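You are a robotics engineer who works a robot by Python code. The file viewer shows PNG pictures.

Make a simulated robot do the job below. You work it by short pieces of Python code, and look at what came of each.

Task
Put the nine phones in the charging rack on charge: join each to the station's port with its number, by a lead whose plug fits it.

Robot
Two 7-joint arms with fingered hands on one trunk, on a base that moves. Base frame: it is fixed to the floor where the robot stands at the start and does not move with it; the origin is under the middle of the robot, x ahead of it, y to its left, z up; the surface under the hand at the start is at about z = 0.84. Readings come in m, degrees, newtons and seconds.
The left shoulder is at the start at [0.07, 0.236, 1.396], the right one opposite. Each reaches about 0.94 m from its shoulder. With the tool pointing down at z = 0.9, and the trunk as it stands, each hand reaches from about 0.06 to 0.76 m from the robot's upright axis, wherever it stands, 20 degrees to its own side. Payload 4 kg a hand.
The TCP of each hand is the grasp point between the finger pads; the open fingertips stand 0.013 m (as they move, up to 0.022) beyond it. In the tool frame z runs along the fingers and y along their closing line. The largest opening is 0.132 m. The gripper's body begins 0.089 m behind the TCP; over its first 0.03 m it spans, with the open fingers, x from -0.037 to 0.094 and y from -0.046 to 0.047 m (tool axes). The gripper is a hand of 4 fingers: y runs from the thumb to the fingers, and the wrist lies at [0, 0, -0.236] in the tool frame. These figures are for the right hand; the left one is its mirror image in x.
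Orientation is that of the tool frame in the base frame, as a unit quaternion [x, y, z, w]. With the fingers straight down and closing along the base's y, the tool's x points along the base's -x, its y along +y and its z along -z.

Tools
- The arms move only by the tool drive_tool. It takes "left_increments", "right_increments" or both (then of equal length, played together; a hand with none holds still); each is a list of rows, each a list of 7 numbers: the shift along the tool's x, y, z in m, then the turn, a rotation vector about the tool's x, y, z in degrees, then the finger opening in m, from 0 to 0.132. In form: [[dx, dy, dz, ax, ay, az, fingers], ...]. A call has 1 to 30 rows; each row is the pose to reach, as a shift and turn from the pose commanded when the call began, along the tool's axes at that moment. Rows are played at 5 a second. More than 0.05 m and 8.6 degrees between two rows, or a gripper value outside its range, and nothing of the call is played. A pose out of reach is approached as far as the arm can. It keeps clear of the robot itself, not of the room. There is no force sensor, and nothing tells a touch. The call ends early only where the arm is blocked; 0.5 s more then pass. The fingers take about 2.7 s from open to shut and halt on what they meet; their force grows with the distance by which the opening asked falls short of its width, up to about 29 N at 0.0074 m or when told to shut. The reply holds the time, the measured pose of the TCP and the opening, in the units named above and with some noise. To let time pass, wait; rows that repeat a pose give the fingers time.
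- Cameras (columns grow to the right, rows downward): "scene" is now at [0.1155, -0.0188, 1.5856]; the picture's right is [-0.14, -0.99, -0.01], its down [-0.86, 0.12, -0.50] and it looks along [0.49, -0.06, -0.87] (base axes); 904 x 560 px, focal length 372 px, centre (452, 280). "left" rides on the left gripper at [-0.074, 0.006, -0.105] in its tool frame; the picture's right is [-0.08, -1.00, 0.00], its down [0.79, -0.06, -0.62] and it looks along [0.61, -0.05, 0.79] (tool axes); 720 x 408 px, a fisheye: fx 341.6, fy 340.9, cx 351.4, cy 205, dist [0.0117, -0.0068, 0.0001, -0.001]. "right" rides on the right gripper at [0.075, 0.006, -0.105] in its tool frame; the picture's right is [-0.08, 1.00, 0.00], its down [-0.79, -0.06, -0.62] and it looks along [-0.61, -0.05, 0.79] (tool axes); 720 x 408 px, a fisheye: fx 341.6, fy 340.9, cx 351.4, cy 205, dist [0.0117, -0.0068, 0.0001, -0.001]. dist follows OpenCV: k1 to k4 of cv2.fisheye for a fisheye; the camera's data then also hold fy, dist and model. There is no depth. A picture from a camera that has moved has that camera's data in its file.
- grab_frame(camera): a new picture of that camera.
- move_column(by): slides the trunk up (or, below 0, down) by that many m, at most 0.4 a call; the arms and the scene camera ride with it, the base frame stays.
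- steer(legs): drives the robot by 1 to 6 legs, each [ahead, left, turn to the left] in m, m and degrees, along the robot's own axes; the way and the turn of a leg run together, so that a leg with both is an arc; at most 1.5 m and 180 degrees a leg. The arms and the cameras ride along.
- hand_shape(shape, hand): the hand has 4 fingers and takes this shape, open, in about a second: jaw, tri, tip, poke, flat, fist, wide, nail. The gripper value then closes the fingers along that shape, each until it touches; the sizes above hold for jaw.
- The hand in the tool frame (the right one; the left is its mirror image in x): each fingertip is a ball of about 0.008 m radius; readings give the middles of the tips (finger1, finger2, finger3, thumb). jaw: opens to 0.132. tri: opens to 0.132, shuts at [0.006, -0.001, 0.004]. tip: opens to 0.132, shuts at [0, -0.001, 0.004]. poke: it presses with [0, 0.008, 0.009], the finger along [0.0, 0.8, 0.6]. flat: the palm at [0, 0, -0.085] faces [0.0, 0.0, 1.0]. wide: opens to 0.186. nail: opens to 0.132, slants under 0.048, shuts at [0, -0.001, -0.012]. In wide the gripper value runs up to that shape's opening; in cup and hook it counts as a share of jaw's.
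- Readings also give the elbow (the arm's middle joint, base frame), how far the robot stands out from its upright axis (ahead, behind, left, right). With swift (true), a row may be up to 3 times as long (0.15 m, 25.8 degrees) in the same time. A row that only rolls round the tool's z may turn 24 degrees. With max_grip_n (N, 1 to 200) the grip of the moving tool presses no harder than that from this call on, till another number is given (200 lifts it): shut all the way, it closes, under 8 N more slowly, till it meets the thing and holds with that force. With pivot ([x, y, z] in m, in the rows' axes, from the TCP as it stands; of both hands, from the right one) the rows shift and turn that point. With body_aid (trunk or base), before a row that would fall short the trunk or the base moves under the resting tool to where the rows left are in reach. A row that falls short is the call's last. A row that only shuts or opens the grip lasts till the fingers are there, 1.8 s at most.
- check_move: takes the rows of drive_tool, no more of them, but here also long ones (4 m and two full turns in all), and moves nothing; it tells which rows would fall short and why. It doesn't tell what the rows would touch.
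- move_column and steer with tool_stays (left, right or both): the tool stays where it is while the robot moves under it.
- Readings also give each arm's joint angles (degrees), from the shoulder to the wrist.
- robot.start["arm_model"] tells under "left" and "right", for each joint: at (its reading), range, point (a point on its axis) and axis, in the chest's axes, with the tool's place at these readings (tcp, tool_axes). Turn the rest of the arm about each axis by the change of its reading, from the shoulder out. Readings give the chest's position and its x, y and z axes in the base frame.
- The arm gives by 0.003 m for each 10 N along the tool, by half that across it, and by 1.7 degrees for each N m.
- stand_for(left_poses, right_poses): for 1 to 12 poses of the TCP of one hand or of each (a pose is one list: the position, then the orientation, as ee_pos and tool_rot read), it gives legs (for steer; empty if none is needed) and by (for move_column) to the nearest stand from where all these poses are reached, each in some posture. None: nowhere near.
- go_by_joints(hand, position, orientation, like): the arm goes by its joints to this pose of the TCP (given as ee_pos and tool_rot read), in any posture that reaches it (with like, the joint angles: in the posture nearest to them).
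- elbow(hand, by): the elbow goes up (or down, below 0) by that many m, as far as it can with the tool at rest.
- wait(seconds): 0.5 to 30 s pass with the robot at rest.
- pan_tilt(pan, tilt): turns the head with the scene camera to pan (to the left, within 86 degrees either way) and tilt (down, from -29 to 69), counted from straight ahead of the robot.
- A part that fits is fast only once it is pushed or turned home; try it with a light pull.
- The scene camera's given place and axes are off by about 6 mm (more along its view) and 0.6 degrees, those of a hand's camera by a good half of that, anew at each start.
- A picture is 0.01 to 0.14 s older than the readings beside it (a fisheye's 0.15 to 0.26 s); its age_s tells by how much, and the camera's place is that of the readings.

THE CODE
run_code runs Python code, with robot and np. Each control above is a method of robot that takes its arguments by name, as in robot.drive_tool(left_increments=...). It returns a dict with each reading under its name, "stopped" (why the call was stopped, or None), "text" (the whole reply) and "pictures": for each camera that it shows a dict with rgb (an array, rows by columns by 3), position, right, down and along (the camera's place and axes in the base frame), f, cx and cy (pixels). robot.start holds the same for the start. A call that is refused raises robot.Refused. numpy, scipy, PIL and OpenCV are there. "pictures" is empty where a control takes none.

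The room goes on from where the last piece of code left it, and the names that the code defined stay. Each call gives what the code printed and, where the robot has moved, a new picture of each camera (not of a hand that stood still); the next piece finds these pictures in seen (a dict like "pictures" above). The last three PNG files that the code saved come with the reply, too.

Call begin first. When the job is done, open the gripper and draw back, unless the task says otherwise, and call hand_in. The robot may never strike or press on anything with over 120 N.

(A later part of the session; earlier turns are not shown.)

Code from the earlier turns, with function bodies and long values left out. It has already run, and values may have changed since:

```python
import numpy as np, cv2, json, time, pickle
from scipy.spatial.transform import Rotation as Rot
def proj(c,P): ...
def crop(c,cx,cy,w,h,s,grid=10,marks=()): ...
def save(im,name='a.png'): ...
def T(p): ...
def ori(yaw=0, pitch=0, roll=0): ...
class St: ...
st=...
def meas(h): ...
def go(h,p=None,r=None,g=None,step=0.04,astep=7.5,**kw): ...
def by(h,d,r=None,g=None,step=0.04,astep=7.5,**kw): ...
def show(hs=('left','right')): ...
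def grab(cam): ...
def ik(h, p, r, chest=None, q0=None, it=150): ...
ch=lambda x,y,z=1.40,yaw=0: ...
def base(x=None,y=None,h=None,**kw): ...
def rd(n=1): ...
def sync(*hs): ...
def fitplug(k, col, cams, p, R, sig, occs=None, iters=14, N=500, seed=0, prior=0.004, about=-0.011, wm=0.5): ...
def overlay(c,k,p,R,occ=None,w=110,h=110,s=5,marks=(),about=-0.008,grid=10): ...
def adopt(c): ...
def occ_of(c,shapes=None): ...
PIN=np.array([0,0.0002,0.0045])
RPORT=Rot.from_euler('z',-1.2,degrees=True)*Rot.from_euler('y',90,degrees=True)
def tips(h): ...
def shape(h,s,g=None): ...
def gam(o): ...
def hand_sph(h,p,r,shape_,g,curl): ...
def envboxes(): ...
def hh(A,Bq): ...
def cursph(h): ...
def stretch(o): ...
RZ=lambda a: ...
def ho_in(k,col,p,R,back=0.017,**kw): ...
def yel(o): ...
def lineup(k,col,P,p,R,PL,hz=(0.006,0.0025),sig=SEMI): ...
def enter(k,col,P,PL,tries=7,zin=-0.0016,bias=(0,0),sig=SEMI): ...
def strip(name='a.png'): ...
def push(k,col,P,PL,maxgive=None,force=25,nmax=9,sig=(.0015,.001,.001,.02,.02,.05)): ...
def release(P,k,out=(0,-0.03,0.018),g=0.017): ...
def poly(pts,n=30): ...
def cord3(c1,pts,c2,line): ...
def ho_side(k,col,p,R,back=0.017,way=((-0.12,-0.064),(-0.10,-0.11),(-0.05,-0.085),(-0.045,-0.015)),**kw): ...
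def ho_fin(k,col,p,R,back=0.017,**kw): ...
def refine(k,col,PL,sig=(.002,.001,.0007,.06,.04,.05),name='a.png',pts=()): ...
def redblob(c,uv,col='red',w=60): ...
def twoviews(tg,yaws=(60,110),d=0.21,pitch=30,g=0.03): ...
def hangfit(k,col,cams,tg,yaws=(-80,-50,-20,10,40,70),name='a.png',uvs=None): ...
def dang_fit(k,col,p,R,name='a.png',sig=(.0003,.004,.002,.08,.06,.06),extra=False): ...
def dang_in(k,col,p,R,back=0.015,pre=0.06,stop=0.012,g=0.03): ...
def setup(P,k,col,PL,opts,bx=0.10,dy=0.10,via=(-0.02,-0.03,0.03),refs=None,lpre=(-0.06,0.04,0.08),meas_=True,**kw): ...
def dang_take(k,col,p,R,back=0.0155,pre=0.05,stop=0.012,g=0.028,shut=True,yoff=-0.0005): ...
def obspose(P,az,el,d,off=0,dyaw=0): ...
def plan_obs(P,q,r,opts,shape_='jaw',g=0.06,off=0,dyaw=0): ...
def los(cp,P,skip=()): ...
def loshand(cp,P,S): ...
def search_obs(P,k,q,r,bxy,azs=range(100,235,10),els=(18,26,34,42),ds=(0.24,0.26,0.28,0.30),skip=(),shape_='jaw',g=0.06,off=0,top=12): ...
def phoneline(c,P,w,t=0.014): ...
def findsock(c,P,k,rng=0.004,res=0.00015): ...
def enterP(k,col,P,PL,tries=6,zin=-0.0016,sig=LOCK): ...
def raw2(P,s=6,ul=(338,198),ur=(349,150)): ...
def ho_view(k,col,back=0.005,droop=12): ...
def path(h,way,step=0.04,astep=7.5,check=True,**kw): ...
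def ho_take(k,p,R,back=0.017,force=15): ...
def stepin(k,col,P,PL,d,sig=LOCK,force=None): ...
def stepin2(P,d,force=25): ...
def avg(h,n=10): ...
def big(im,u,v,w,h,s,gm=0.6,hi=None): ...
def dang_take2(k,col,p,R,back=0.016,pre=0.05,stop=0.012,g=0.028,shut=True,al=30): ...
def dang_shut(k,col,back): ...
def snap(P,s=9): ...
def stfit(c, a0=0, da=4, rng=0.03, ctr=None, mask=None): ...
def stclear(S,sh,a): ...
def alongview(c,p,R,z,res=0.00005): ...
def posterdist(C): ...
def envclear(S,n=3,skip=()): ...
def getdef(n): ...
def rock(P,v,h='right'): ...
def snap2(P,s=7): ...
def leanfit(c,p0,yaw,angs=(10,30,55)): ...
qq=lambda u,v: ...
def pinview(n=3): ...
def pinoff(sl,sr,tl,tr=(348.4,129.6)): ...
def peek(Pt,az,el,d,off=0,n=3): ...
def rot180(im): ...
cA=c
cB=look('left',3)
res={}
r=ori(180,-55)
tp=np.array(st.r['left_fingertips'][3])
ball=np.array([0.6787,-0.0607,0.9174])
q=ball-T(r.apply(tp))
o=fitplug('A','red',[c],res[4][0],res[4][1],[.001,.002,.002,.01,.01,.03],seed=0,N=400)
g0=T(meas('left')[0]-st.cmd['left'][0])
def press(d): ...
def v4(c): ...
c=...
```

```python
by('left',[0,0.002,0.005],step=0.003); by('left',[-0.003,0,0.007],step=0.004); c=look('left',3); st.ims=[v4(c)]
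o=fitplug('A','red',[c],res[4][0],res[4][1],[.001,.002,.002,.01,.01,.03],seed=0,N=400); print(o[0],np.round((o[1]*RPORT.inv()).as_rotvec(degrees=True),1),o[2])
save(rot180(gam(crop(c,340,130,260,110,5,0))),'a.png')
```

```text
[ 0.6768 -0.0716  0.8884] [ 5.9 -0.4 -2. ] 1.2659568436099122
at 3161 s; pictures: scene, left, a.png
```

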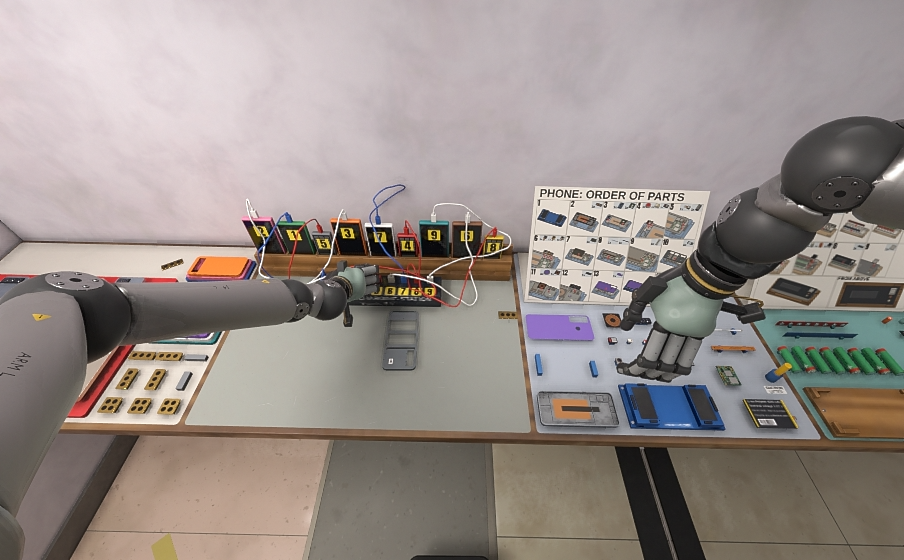

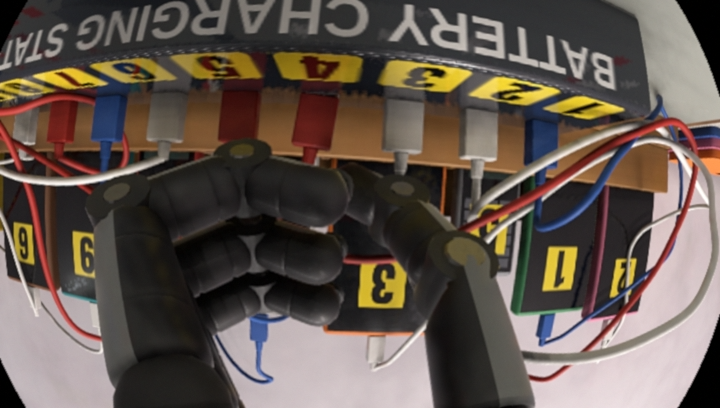

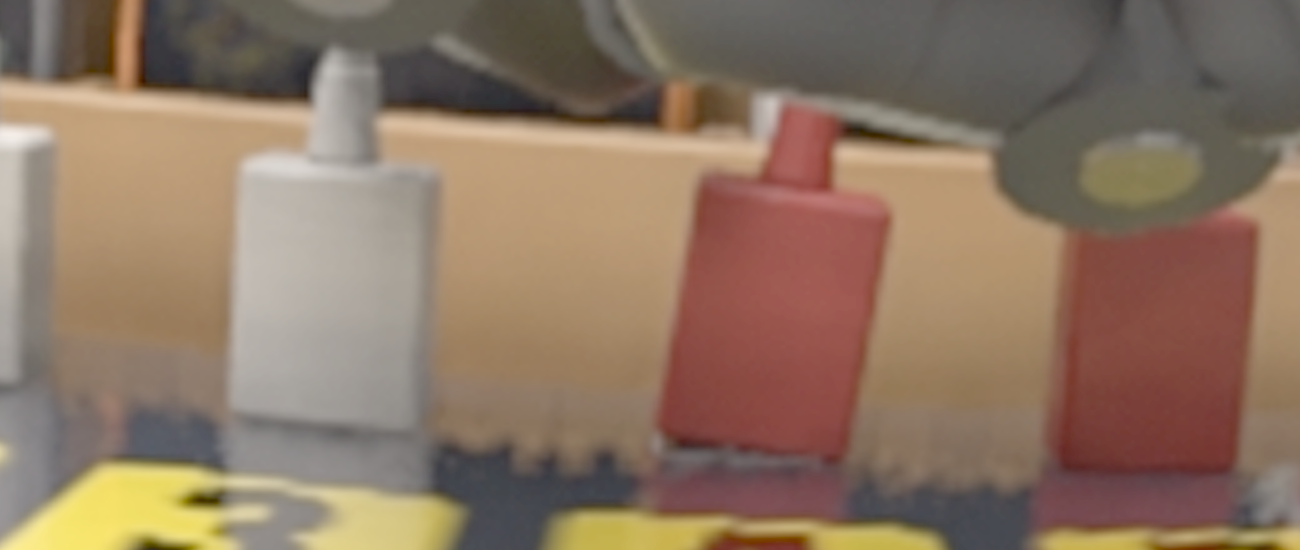

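```python
by('left',[-0.04,0,0.008],step=0.01); go('left',(0.52,-0.04,0.98),ori(170,-40)); shape('left','jaw',0.06)
K5=cord3(cA,[(298,240),(300,262),(310,275),(325,283),(345,288),(365,286),(385,272),(410,253),(440,226)],cB,[(298,198),(296,215),(299,228),(315,235),(345,238),(375,234),(400,226),(425,208),(455,187),(480,170)])
K4=cord3(cA,[(327,240),(321,257),(308,269),(290,274),(270,275),(252,271),(244,260)],cB,[(338,198),(334,214),(322,226),(300,232),(275,233),(245,229),(220,222)])
K3=cord3(cA,[(372,240),(370,262),(360,280),(352,298),(351,325),(365,343),(400,354)],cB,[(384,198),(385,215),(388,226),(410,224),(440,217),(470,206),(500,192)])
for K in (K5,K4,K3): print(np.round(K,3))
print({a:b for a,b in envboxes().items() if a in ('rack','station','ph7','ph3','rack2')}); print(list(envboxes()))
```

```text
[[ 0.685 -0.106  0.918]
 [ 0.685 -0.103  0.936]
 [ 0.682 -0.088  0.945]
 [ 0.677 -0.069  0.949]
 [ 0.669 -0.046  0.951]
 [ 0.623  0.     0.945]
 [ 0.617  0.014  0.938]
 [ 0.625  0.021  0.93 ]
 [ 0.64   0.028  0.917]]
[[ 0.731 -0.116  0.914]
 [ 0.693 -0.089  0.931]
 [ 0.677 -0.086  0.94 ]
 [ 0.677 -0.105  0.945]
 [ 0.673 -0.124  0.948]
 [ 0.67  -0.144  0.946]
 [ 0.676 -0.164  0.938]]
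[[ 0.685 -0.037  0.919]
 [ 0.682 -0.036  0.933]
 [ 0.668 -0.034  0.945]
 [ 0.651 -0.027  0.954]
 [ 0.625 -0.007  0.964]
 [ 0.603  0.016  0.965]
 [ 0.607  0.024  0.964]]
{'station': ([0.64, -0.277, 0.8], [0.712, 0.056, 0.888]), 'rack': ([0.735, -0.46, 0.8], [0.8, 0.245, 0.905]), 'ph3': ([np.float64(0.7596546096106019), np.float64(-0.06988281098352518), 0.85], [np.float64(0.773654609610602), np.float64(0.006117189016474817), np.float64(1.026998135008426)]), 'ph7': ([np.float64(0.7575819778461638), np.float64(-0.14689627520995674), 0.85], [np.float64(0.7715819778461638), np.float64(-0.07889627520995673), np.float64(1.0159636582101748)])}
['table', 'wall', 'side', 'station', 'rack', 'poster', 'cases', 'dummy', 'ph2', 'plug_ph2', 'ph1', 'plug_ph1', 'ph5', 'plug_ph5', 'ph3', 'plug_ph3', 'ph7', 'plug_ph7', 'ph4', 'plug_ph4', 'ph9', 'plug_ph9', 'ph6', 'plug_ph6', 'ph8', 'plug_ph8', 'plug1', 'plug2', 'plug3', 'plug4', 'plug5', 'plug6', 'plug7', 'plug8', 'plug9']
at 3167 s; pictures: scene, left
```

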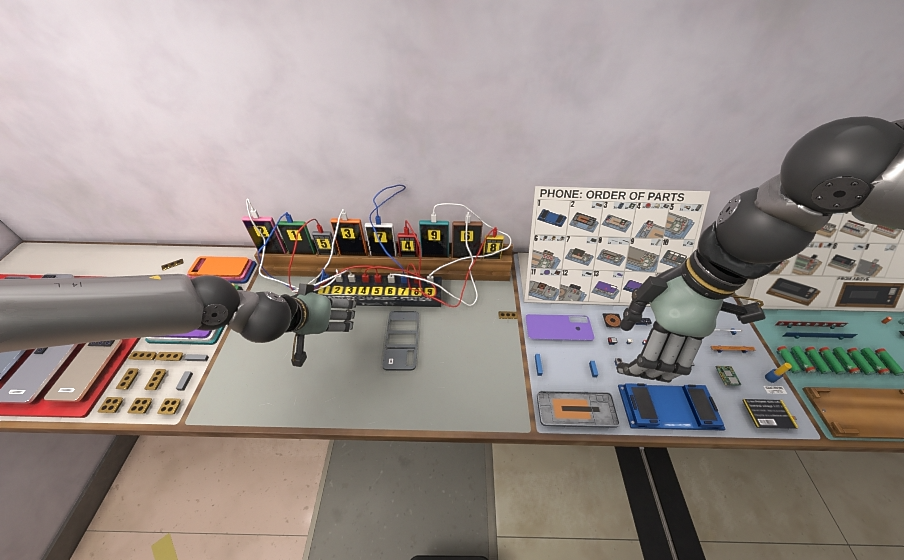

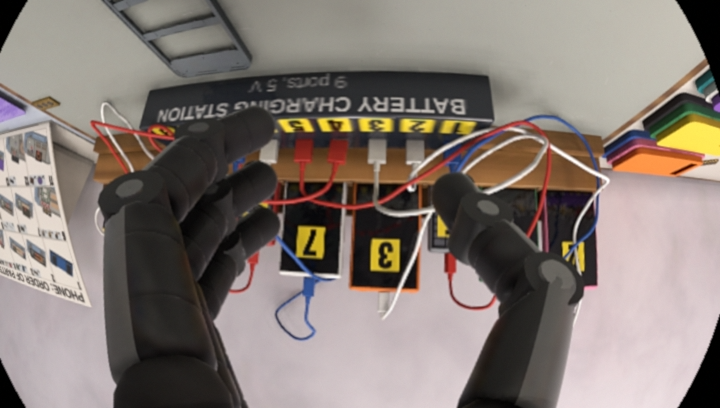

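```python
P4=np.array([0.6825,-0.0715,0.8865]); pin=P4+[0,-0.001,0.0145]
dens=lambda K: poly(np.asarray(K)*1000)[::3]/1000
K4c=np.vstack([[[0.6825,-0.074,0.917],[0.68,-0.079,0.931]],K4[2:]])
CC={'5':dens(K5[:6]),'4':dens(K4c),'3':dens(K3),'7':st.cords[7],'4up':st.cords[4]}
print(np.round(st.cords[7][::6],3))
for pitch in (0,10,20):
  for roll in (0,-8,-15):
    r=ori(90,pitch,roll); q=pin-T(r.apply(PIN)); o=[]
    for g,dz in ((0.003,0),(0.02,0),(0.028,0.03),(0.028,0.06),(0.028,0.10)):
        S=hand_sph('right',q+[0,0,dz],r,'tip',g,None); o.append((envclear(S,1,skip=('plug4',))[0],min((hh(S,(C,np.full(len(C),0.002))),a) for a,C in CC.items())))
    print(pitch,roll,np.round(T(r.apply([0,0,-1])),2),o)
```

```text
[[ 0.698 -0.179  0.932]
 [ 0.713 -0.14   0.966]
 [ 0.745 -0.111  1.002]
 [ 0.783 -0.088  1.019]
 [ 0.825 -0.078  1.033]
 [ 0.847 -0.094  1.062]
 [ 0.85  -0.126  1.096]
 [ 0.845 -0.153  1.116]
 [ 0.772 -0.102  1.081]
 [ 0.789 -0.114  1.104]
 [ 0.822 -0.136  1.116]]
0 0 [0. 0. 1.] [((2, 'station'), (7, '4')), ((2, 'station'), (13, '4')), ((5, 'ph7'), (9, '4')), ((5, 'ph7'), (9, '5')), ((17, 'ph3'), (36, '7'))]
0 -8 [-0.14  0.    0.99] [((2, 'station'), (5, '4')), ((1, 'station'), (12, '4')), ((12, 'ph7'), (9, '4')), ((12, 'ph7'), (7, '5')), ((25, 'ph3'), (38, '7'))]
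0 -15 [-0.26  0.    0.97] [((1, 'station'), (3, '4')), ((-1, 'station'), (10, '4')), ((19, 'ph7'), (9, '4')), ((21, 'ph3'), (6, '5')), ((32, 'ph3'), (37, '5'))]
10 0 [-0.   -0.17  0.98] [((2, 'station'), (7, '4')), ((2, 'station'), (7, '4up')), ((3, 'ph7'), (9, '4')), ((3, 'ph7'), (9, '5')), ((18, 'ph3'), (30, '7'))]
10 -8 [-0.14 -0.17  0.98] [((2, 'station'), (5, '4')), ((1, 'station'), (12, '4')), ((11, 'ph7'), (9, '4')), ((11, 'ph7'), (7, '5')), ((26, 'ph3'), (33, '7'))]
10 -15 [-0.25 -0.17  0.95] [((1, 'station'), (3, '4')), ((-1, 'station'), (9, '4up')), ((18, 'ph7'), (9, '4')), ((20, 'ph7'), (6, '5')), ((32, 'ph3'), (37, '5'))]
20 0 [-0.   -0.34  0.94] [((2, 'station'), (-4, '4up')), ((2, 'station'), (-4, '4up')), ((3, 'ph7'), (-3, '4up')), ((3, 'ph7'), (7, '7')), ((14, 'plug_ph7'), (25, '7'))]
20 -8 [-0.13 -0.34  0.93] [((2, 'station'), (-6, '4up')), ((1, 'station'), (-6, '4up')), ((11, 'ph7'), (0, '4up')), ((11, 'ph7'), (7, '5')), ((20, 'plug_ph7'), (28, '7'))]
20 -15 [-0.24 -0.34  0.91] [((1, 'station'), (-7, '4up')), ((-1, 'station'), (-7, '4up')), ((18, 'ph7'), (4, '4up')), ((19, 'ph7'), (6, '5')), ((27, 'plug_ph7'), (34, '7'))]
at 3167 s; pictures: none, as the robot has not moved
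```

```python
pin=P4+[0,-0.0015,0.0165]; r=ori(90,3,-10); q=pin-T(r.apply(PIN)); pl,rl=obspose(P4+[0,0,0.008],148,10,0.32)
print(q,pl)
for bx in (-0.02,0.03,0.08):
    for by_ in (-0.12,-0.04,0.04):
        print(bx,by_,ik('right',q,r,ch(bx,by_,1.4),it=60)[1:],ik('right',q+[0,0,0.16],r,ch(bx,by_,1.4),it=60)[1:],ik('left',pl,rl,ch(bx,by_,1.4),it=60)[1:])
print(hh(hand_sph('left',pl,rl,'jaw',0.06,1),hand_sph('right',q,r,'tip',0.028,None)))
```

```text
[ 0.6819 -0.0732  0.9075] [0.5246 0.0342 0.9216]
-0.02 -0.12 (0.0731, 0) (0.0, 10) (0.0, 33)
-0.02 -0.04 (0.0, 17) (0.0, 23) (0.0, 35)
-0.02 0.04 (0.0, 30) (0.0, 23) (0.0, 38)
0.03 -0.12 (0.0, 14) (0.0, 19) (0.0, 26)
0.03 -0.04 (0.0, 28) (0.0, 24) (0.0, 28)
0.03 0.04 (0.0, 30) (0.0, 24) (0.0, 32)
0.08 -0.12 (0.0, 21) (0.0, 23) (0.0, 19)
0.08 -0.04 (0.0, 29) (0.0, 24) (0.0, 21)
0.08 0.04 (0.0, 30) (0.0, 24) (0.0, 26)
59
at 3167 s; pictures: none, as the robot has not moved
```

```python
go('left',(0.42,-0.02,1.08),ori(140,-25)); sync('right'); shape('right','tip',0.028)
print(base(-0.08,-0.02,0)); print(base(0.03,-0.02,0)); sync('left'); sync('right')
print(T(meas('left')[0]),T(meas('right')[0]))
go('left',pl+[-0.02,0.06,0.06],rl,step=0.03)
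path('right',[((0.55,-0.18,1.16),r,None),(q+[-0.02,0,0.17],r,None)],step=0.03)
sync('left'); go('left',pl,rl,step=0.02); show()
```

```text
[-0.0842 -0.0179 -0.2   ]
[ 0.0314 -0.0218 -0.2   ]
[0.5519 0.266  1.0781] [ 0.461  -0.282   1.1498]
left T [0.5254 0.0339 0.9216] err mm [ 0.7 -0.3  0. ] deg [ 0.1 -0.2  0.1] gap 0.06 J [68.4, 39.8, -121.1, 113.9, 0.0, -47.3, 0.5] elb [0.36 0.41 1.3 ]
right T [ 0.6625 -0.0711  1.0802] err mm [0.6 2.1 2.7] deg [ 0.1 -0.3  0.2] gap 0.0273 J [102.8, 12.2, -116.7, 80.3, -61.6, 7.7, -21.0] elb [ 0.44 -0.31  1.48]
at 3184 s; pictures: scene, right, left
```

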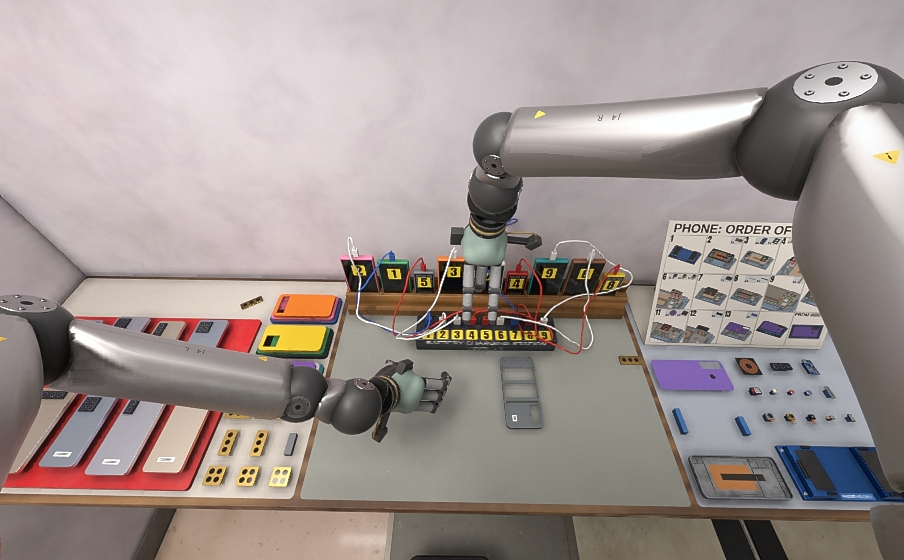

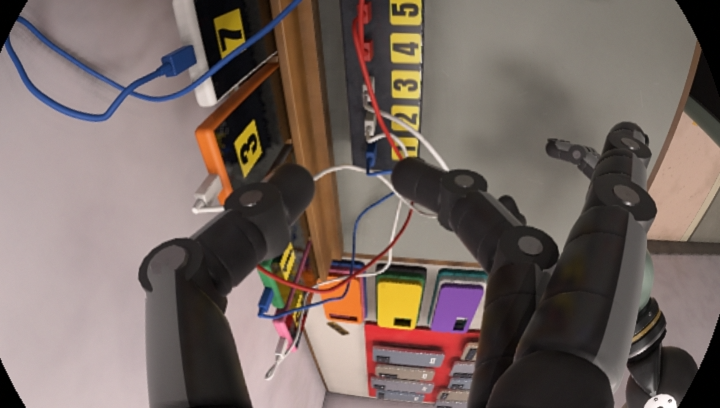

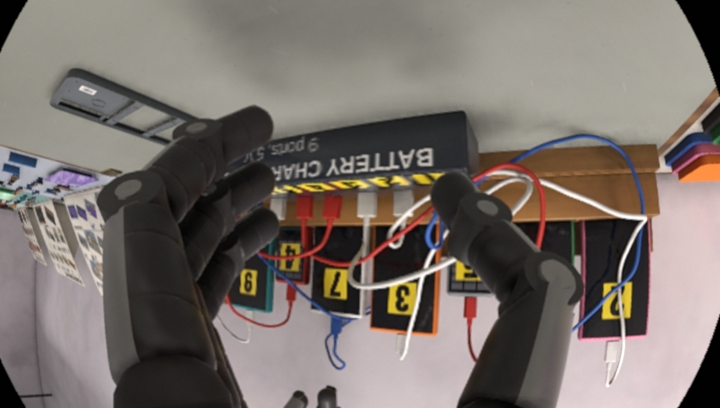

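```python
sync('right'); go('right',q+[-0.008,0,0.085],r,step=0.015)
rd(); cams=[grab('left',3),grab('right',3)]; R4=Rot.from_rotvec([5.9,0,0],degrees=True)*RPORT
o=max((fitplug('A','red',cams,P4,R4,[.003,.003,.003,.02,.02,.03],seed=s,N=400) for s in range(3)),key=lambda t:t[2]); print(o[0],np.round((o[1]*RPORT.inv()).as_rotvec(degrees=True),1),o[2])
save(np.hstack([overlay(c,'A',o[0],o[1],None,w=100,h=100,s=6,about=-0.012) for c in cams]),'a.png'); print(envclear(cursph('right'),3))
```

```text
[ 0.6819 -0.0728  0.8873] [2.7 0.4 0.5] 1.747122849679588
[(30, 'ph3'), (32, 'ph7'), (36, 'plug_ph7')]
at 3186 s; pictures: scene, right, a.png
```

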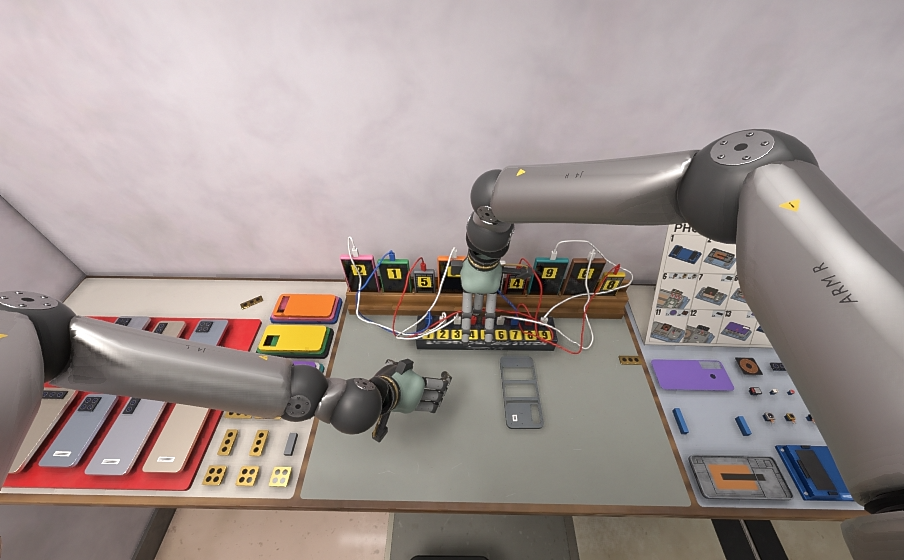

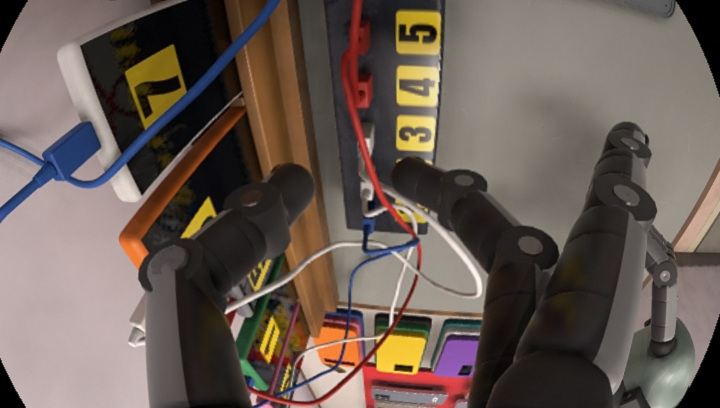

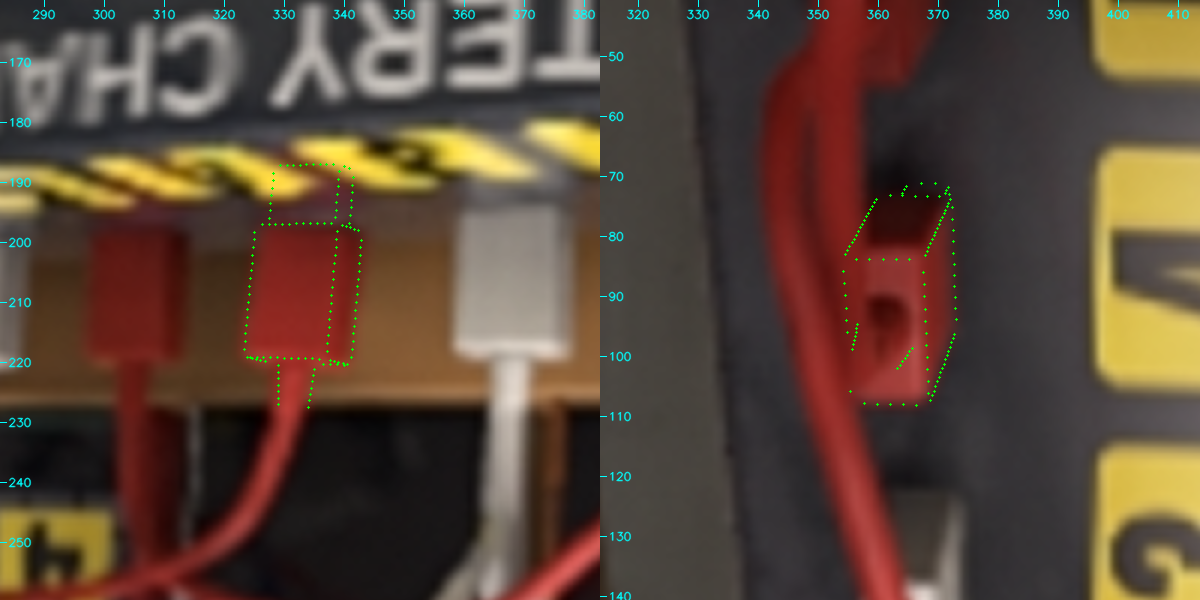

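```python
P4=o[0].copy(); pin=P4+[0,-0.0012,0.0160]; q=pin-T(r.apply(PIN)); adopt(cams[1])
go('right',q+[-0.001,0,0.03],r,step=0.01); c1=look('right'); adopt(c1)
go('right',q+[0,0,0.004],r,0.02,step=0.007)
rd(); cams=[grab('left',3),grab('right',3)]
o=max((fitplug('A','red',cams,P4,R4,[.002,.002,.002,.02,.02,.03],[occ_of(c) for c in cams],seed=s,N=400) for s in range(3)),key=lambda t:t[2]); print(o[0],np.round((o[1]*RPORT.inv()).as_rotvec(degrees=True),1),o[2])
cr=cams[1]; print('pinch-plug',np.round((cr['tp']+cr['tr'].apply(PIN)-o[0])*1000,1))
save(np.hstack([overlay(c,'A',o[0],o[1],occ_of(c),w=ww,h=ww,s=600/ww,about=-0.012) for c,ww in zip(cams,(100,150))]),'a.png'); print(envclear(cursph('right'),4))
```

```text
[ 0.6815 -0.0722  0.8874] [3.2 0.2 1.8] 1.93917907401935
pinch-plug [-0.3 -1.6 18.5]
[(-2, 'plug4'), (5, 'station'), (15, 'plug3'), (19, 'ph7')]
at 3190 s; pictures: scene, right, a.png
```

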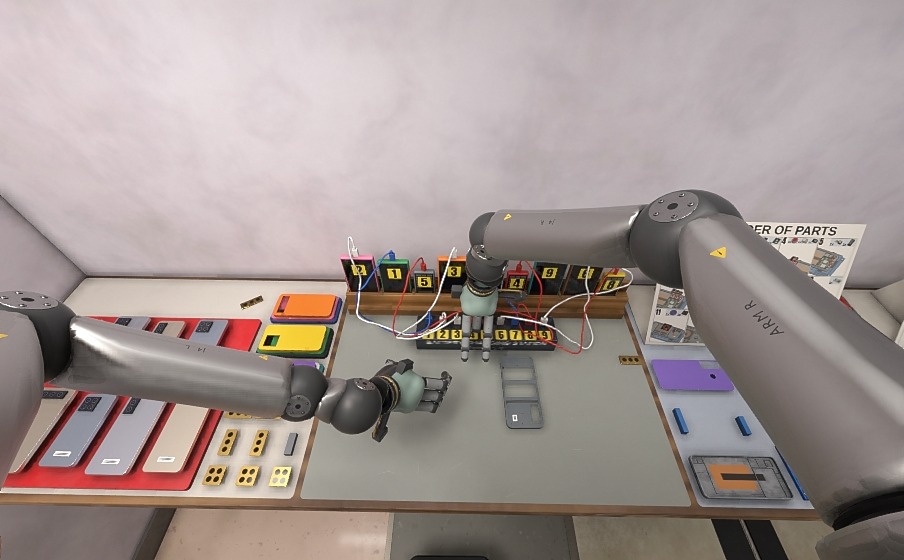

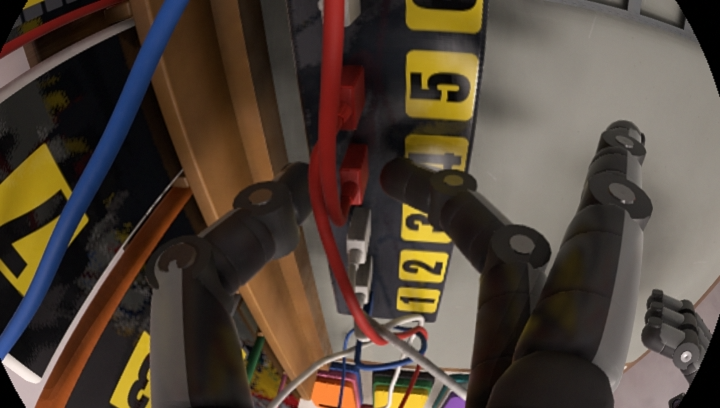

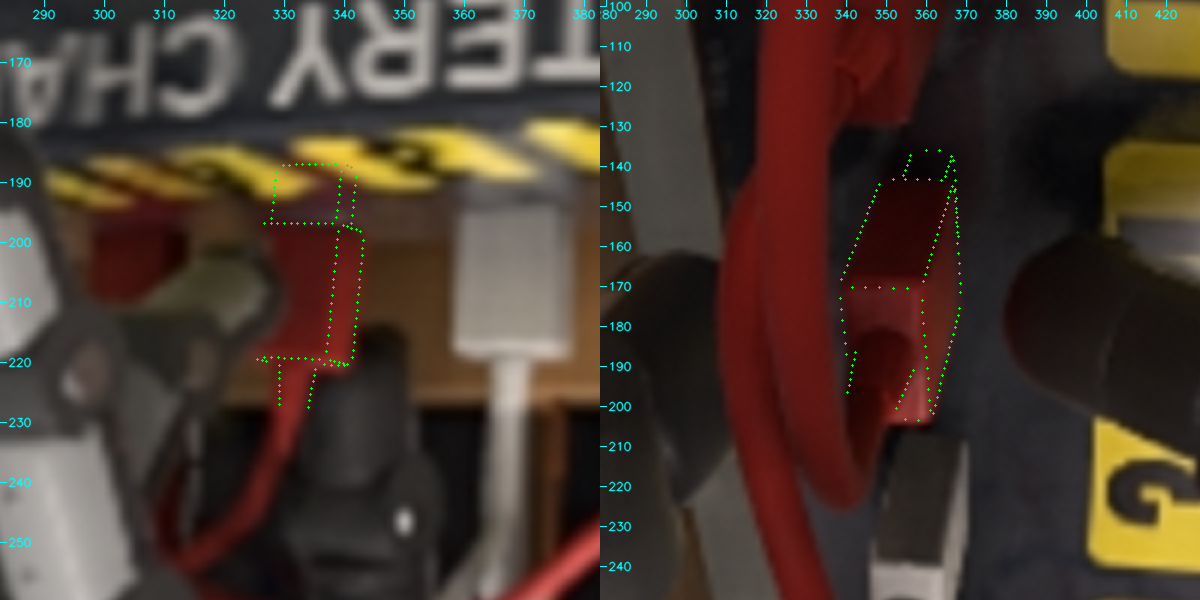

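```python
by('right',[0,0,-0.004],step=0.003); go('right',g=0.0,max_grip_n=20); rd(); print(tips('right'))
g0=T(meas('right')[0]-st.cmd['right'][0]); st.ims=[]
def sn():
    rd(); cl=grab('left',4); cr=grab('right',2); st.cams=[cl,cr]; dz=T(meas('right')[0]-st.cmd['right'][0])-g0
    st.ims.append(np.vstack([rot180(stretch(crop(cl,338,204,44,44,8,0))),stretch(crop(cr,352,175,88,88,4,0))])); print('give',np.round(dz*1000,1),'z',round(T(meas('right')[0])[2]*1000,1))
sn()
for d in ([0,0.0012,-0.0012],[0,0.0008,-0.0012],[0,0,-0.0013]):
    by('right',d,max_grip_n=25); sn()
strip('a.png')
```

```text
(0.0051, [[23, 78, 4], [0, 9, 5], [-24, 78, 3], [0, -10, 3]])
give [0. 0. 0.] z 906.4
give [0.6 0.1 1.1] z 906.3
give [-1.2  0.8  2.1] z 906.1
give [-1.1  0.8  3.2] z 905.9
at 3197 s; pictures: scene, right, a.png
```

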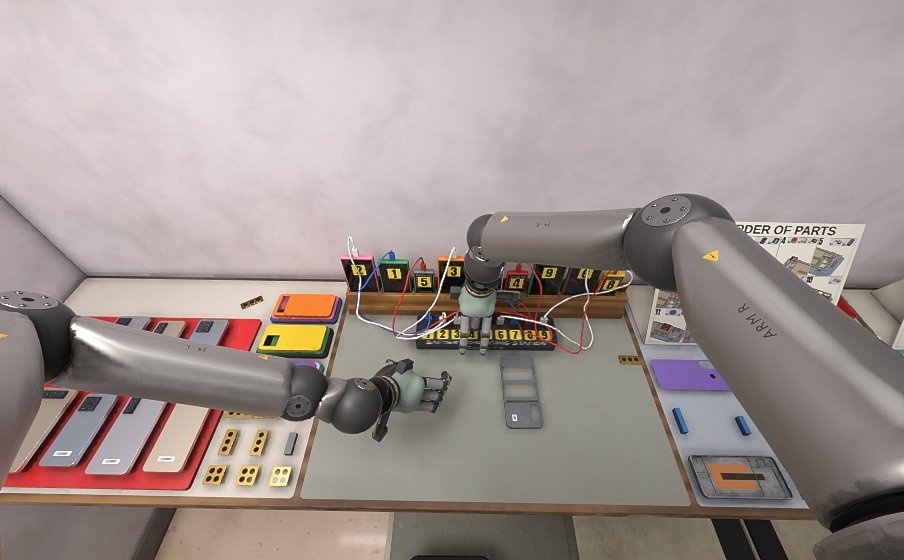

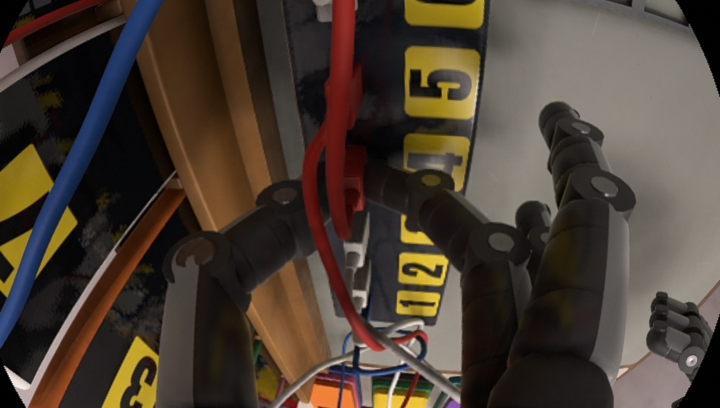

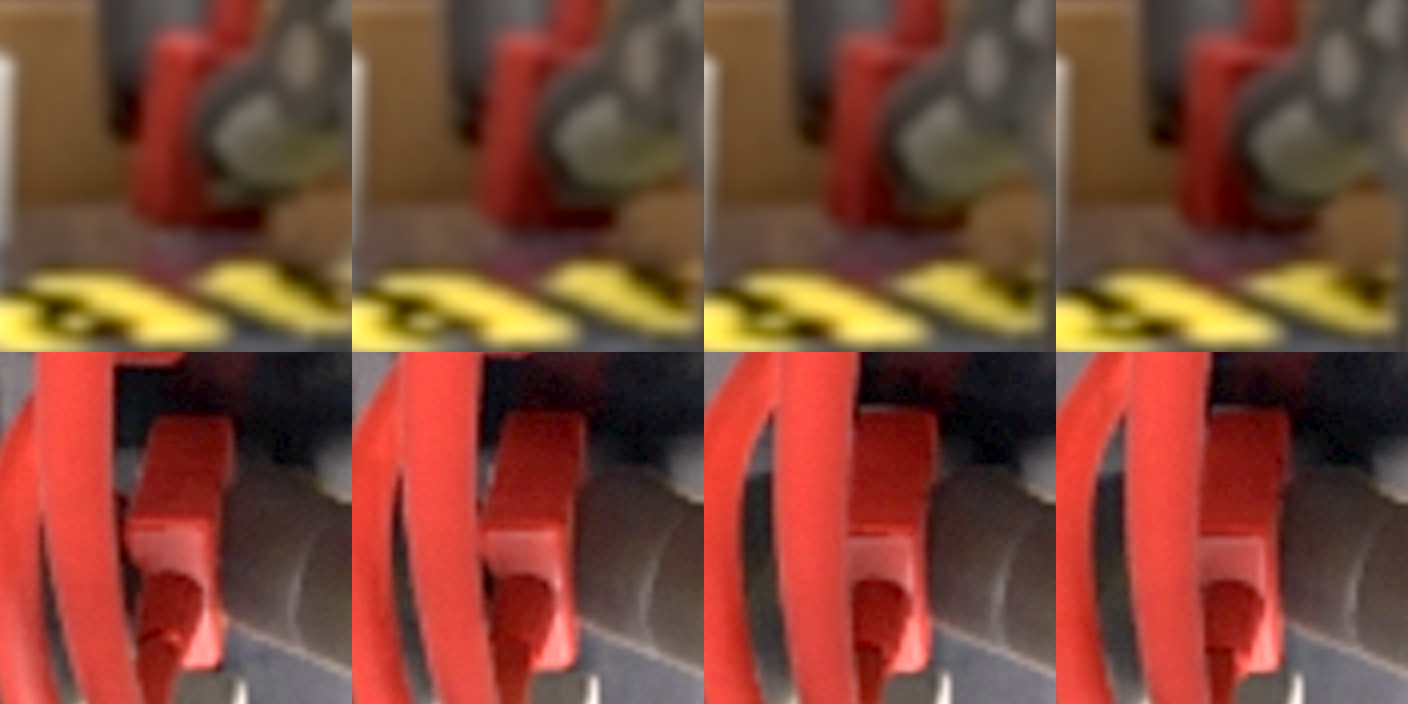

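```python
st.ims=st.ims[-1:]
for d in ([0,0,-0.0012],[0,0,-0.0011]):
    by('right',d,max_grip_n=25); sn()
dz=T(meas('right')[0]-st.cmd['right'][0])-g0
by('right',[0,0,max(dz[2]-0.0007,0)],step=0.003); go('right',g=0.02); by('right',[0,0,0.022],step=0.007); go('right',g=0.028); sn()
strip('a.png')
```

```text
give [-1.1  0.6  4.2] z 905.7
give [-0.5 -0.9  4.7] z 905.1
give [-2.1 -0.6  0.5] z 926.9
at 3204 s; pictures: scene, right, a.png
```

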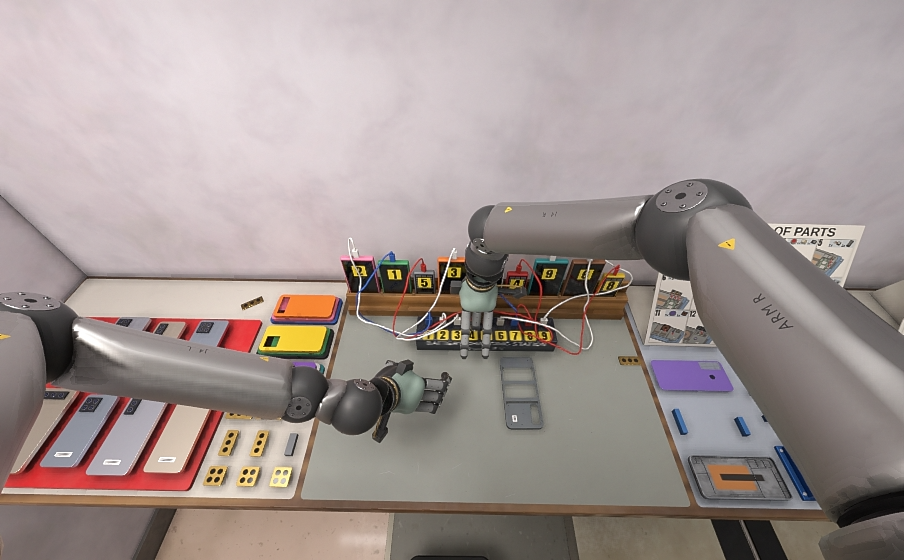

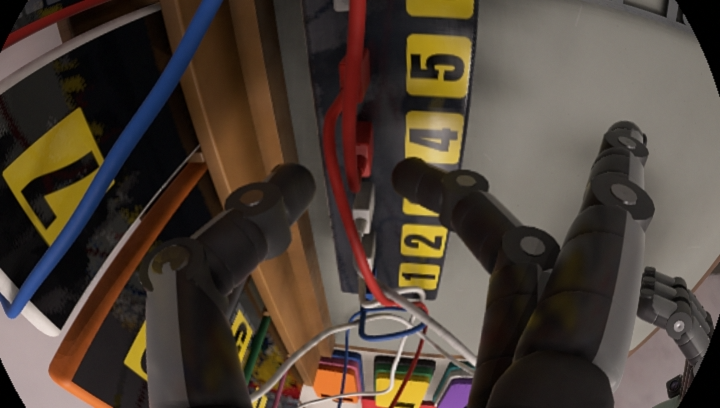

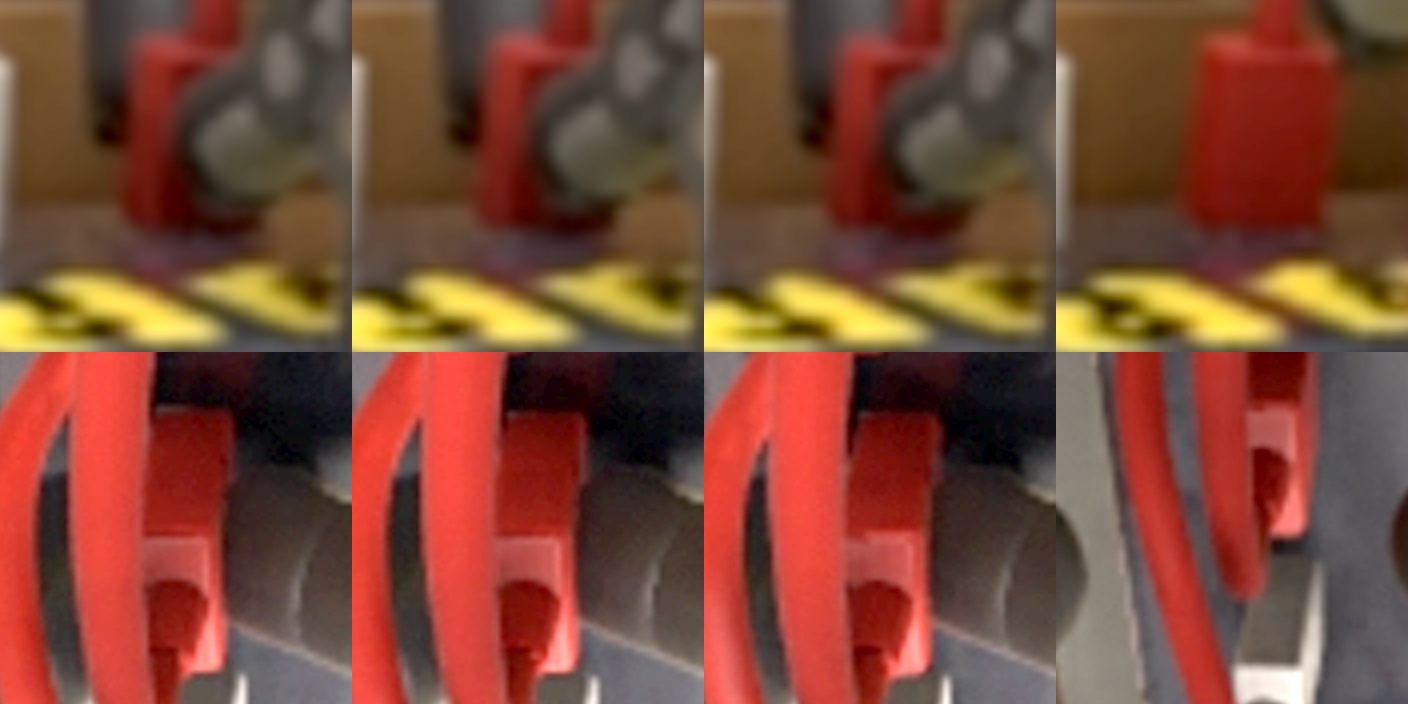

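```python
by('right',[-0.002,0,0.06],step=0.012); c1=look('right'); by('right',[-0.03,-0.01,0.07],step=0.02); go('right',(0.52,-0.30,1.17),step=0.03)
go('left',g=0.06); by('left',[-0.01,-0.06,0.01],step=0.02)
c=peek(P4+[0,0.008,0.008],176,6,0.215,n=5); u=proj(c,P4+[0,0.0,0.012]); save(rot180(gam(crop(c,u[0],u[1],165,75,8,0))),'a.png')
```

```text
tcp [ 0.596 -0.053  0.898] [(27, 'station'), (27, 'table')] maxX 0.621 minz 0.869
at 3215 s; pictures: scene, right, left, a.png
```

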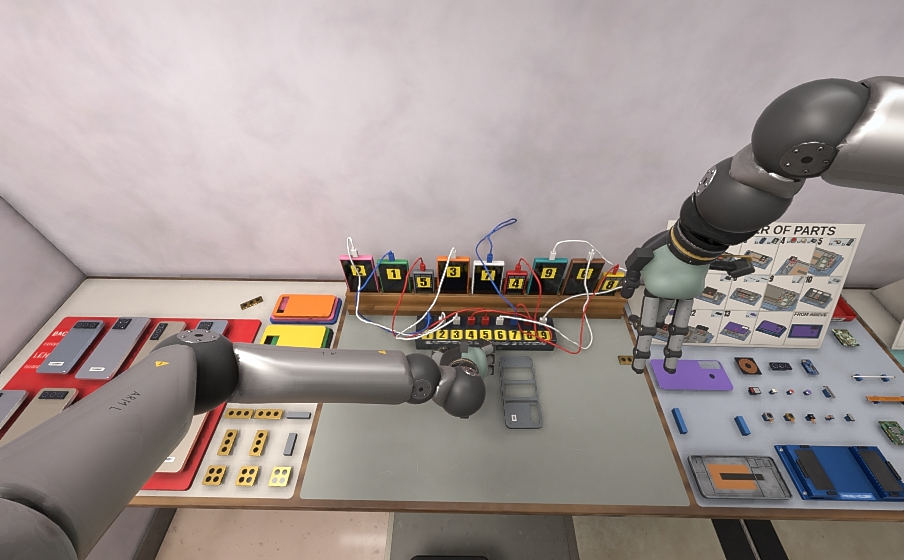

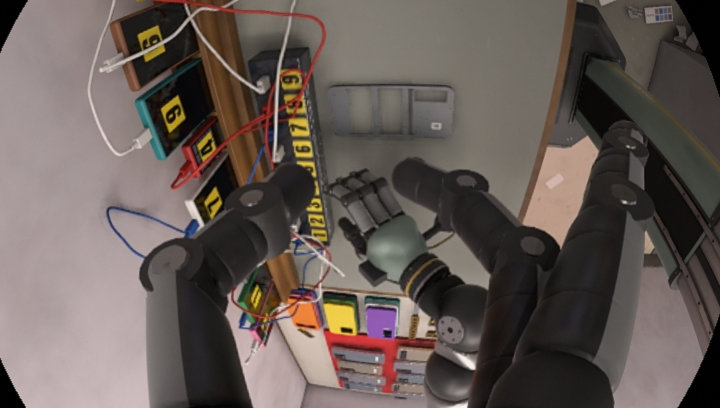

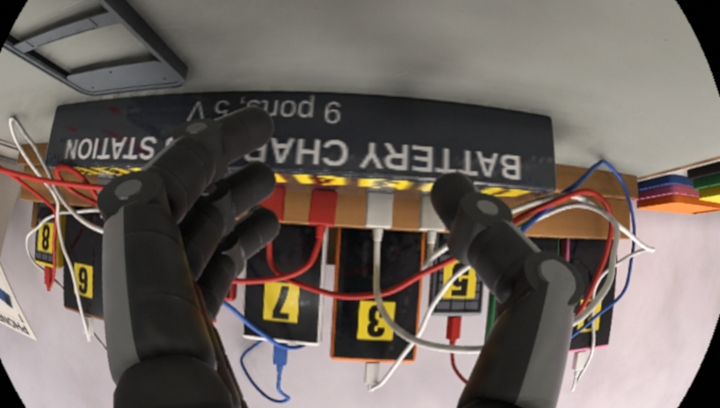

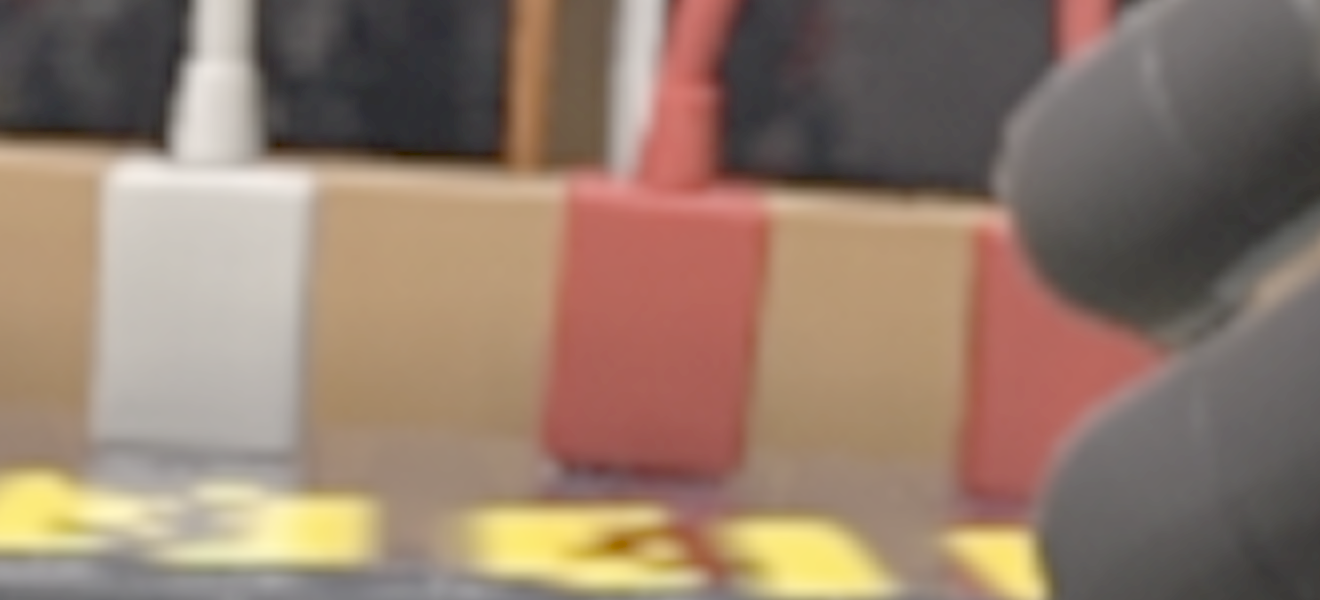

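```python
def front(c,x,yr,zr,res=0.0001):
    Y,Z=np.meshgrid(np.arange(yr[1],yr[0],-res),np.arange(zr[1],zr[0],-res)); X=x+0*Y if np.isscalar(x) else x[0]+x[1]*Y
    uv=proj(c,np.stack([X,Y,Z],-1).reshape(-1,3)).reshape(Y.shape+(2,)).astype(np.float32); o=cv2.remap(c['rgb'],uv[...,0],uv[...,1],cv2.INTER_CUBIC); o=gam(o).copy()
    for z in np.arange(np.ceil(zr[0]/0.005)*0.005,zr[1],0.005): i=int((zr[1]-z)/res); cv2.line(o,(0,i),(10,i),(0,255,255)); cv2.putText(o,'%.3f'%z,(12,i+4),0,0.4,(0,255,255),1,cv2.LINE_AA)
    return o
go('left',g=0.09); sync('left'); by('left',[-0.002,-0.012,0.004],step=0.01); c=look('left',6)
o=front(c,0.678,(-0.155,0.01),(0.878,0.92),res=0.00012); save(o,'a.png')
for n,cl_,dy in ((3,'none',0.034),(4,'red',0),(5,'red',-0.034),(6,'none',-0.068)):
    f=max((fitplug('A',cl_,[c],np.array([0.682+dy*0.03,-0.0715+dy,0.8865]),RPORT,[.002,.002,1e-6,.001,.001,.04],[occ_of(c)],seed=s,N=400) for s in range(3)),key=lambda t:t[2])
    print(n,np.round(f[0],4),np.round((f[1]*RPORT.inv()).as_rotvec(degrees=True),1),round(f[2],2))
```

```text
3 [ 0.683  -0.0383  0.8871] [ 0.6 -0.   0. ] 1.36
4 [ 0.6819 -0.0742  0.8882] [ 1. -0.  0.] 1.0
5 [ 0.681  -0.1068  0.8867] [ 1.6 -0.   0. ] 1.06
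6 [ 0.68   -0.1399  0.8829] [ 4.  -0.1  0. ] 0.75
at 3217 s; pictures: scene, left, a.png
```

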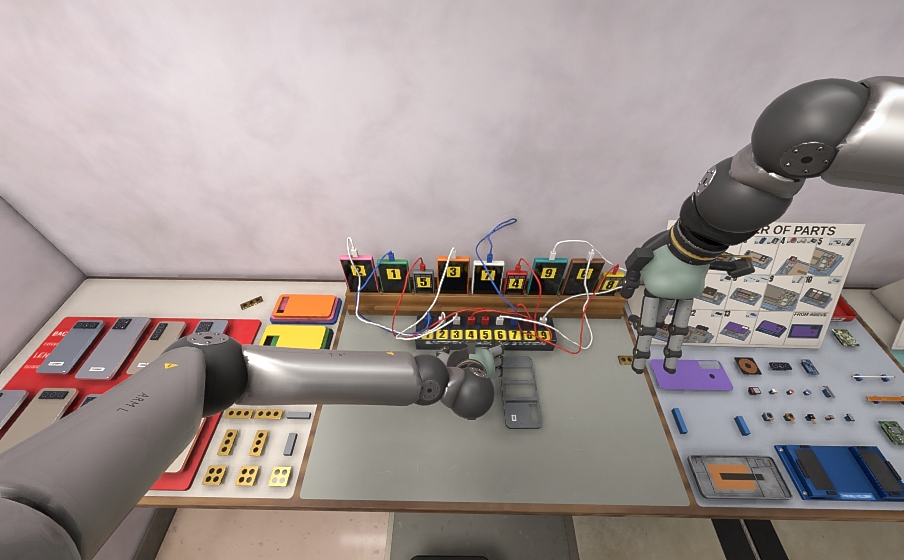

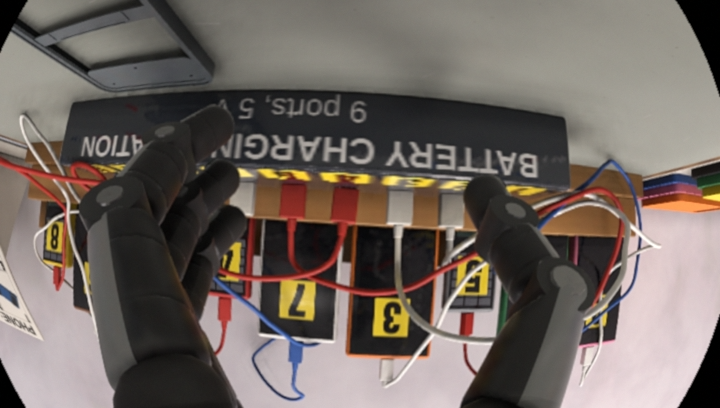

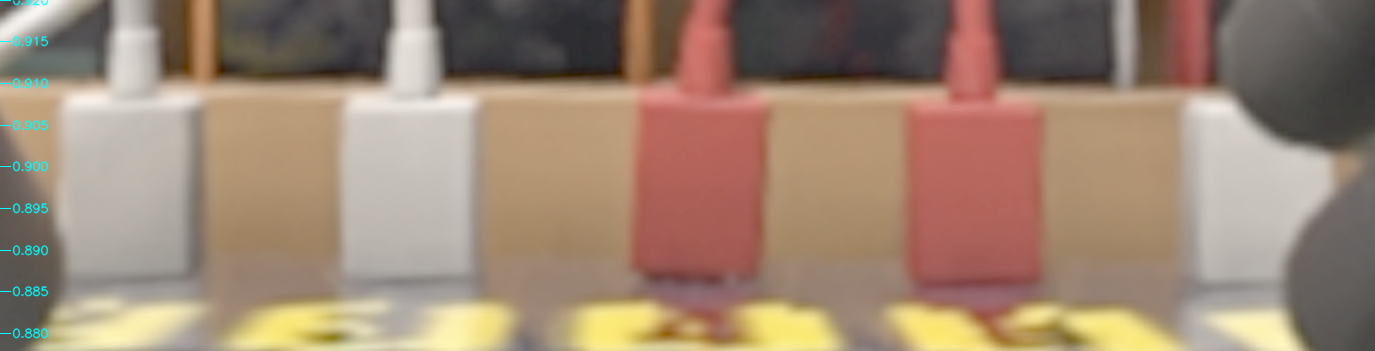

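```python
cF=c
by('left',[-0.05,0.0,0.012],step=0.015); pl,rl=obspose(P4+[0,0.005,0.008],146,8,0.29); go('left',pl+[-0.015,0,0.005],rl,0.06,step=0.02); go('left',pl,rl,step=0.01)
r=ori(90,3,-7); pin=P4+[0,-0.0005,0.0150]; q=pin-T(r.apply(PIN)); print(hh(cursph('left'),hand_sph('right',q,r,'tip',0.028,None)),envclear(hand_sph('right',q+[0,0,0.03],r,'tip',0.028,None),2))
sync('right'); path('right',[(q+[-0.03,-0.01,0.17],r,None),(q+[-0.006,0,0.085],r,None)],step=0.025)
c1=look('right'); adopt(c1); go('right',q+[-0.001,0,0.03],r,step=0.01); c1=look('right'); adopt(c1); go('right',q+[0,0,0.003],r,0.02,step=0.007)
rd(); cams=[grab('left',3),grab('right',3)]; R4=Rot.from_rotvec([2,0,0],degrees=True)*RPORT
o=max((fitplug('A','red',cams,P4,R4,[.002,.002,.002,.02,.02,.03],[occ_of(c) for c in cams],seed=s,N=400) for s in range(3)),key=lambda t:t[2]); print(o[0],np.round((o[1]*RPORT.inv()).as_rotvec(degrees=True),1),o[2])
cr=cams[1]; print('pinch-plug',np.round((cr['tp']+cr['tr'].apply(PIN)-o[0])*1000,1))
save(np.hstack([overlay(c,'A',o[0],o[1],occ_of(c),w=ww,h=ww,s=600/ww,about=-0.012) for c,ww in zip(cams,(100,150))]),'a.png')
```

```text
33 [(8, 'plug4'), (11, 'ph7')]
[ 0.6825 -0.071   0.8892] [5.3 0.3 2.3] 1.4663528519924143
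pinch-plug [-0.3 -1.8 18.4]
at 3229 s; pictures: scene, right, left, a.png
```

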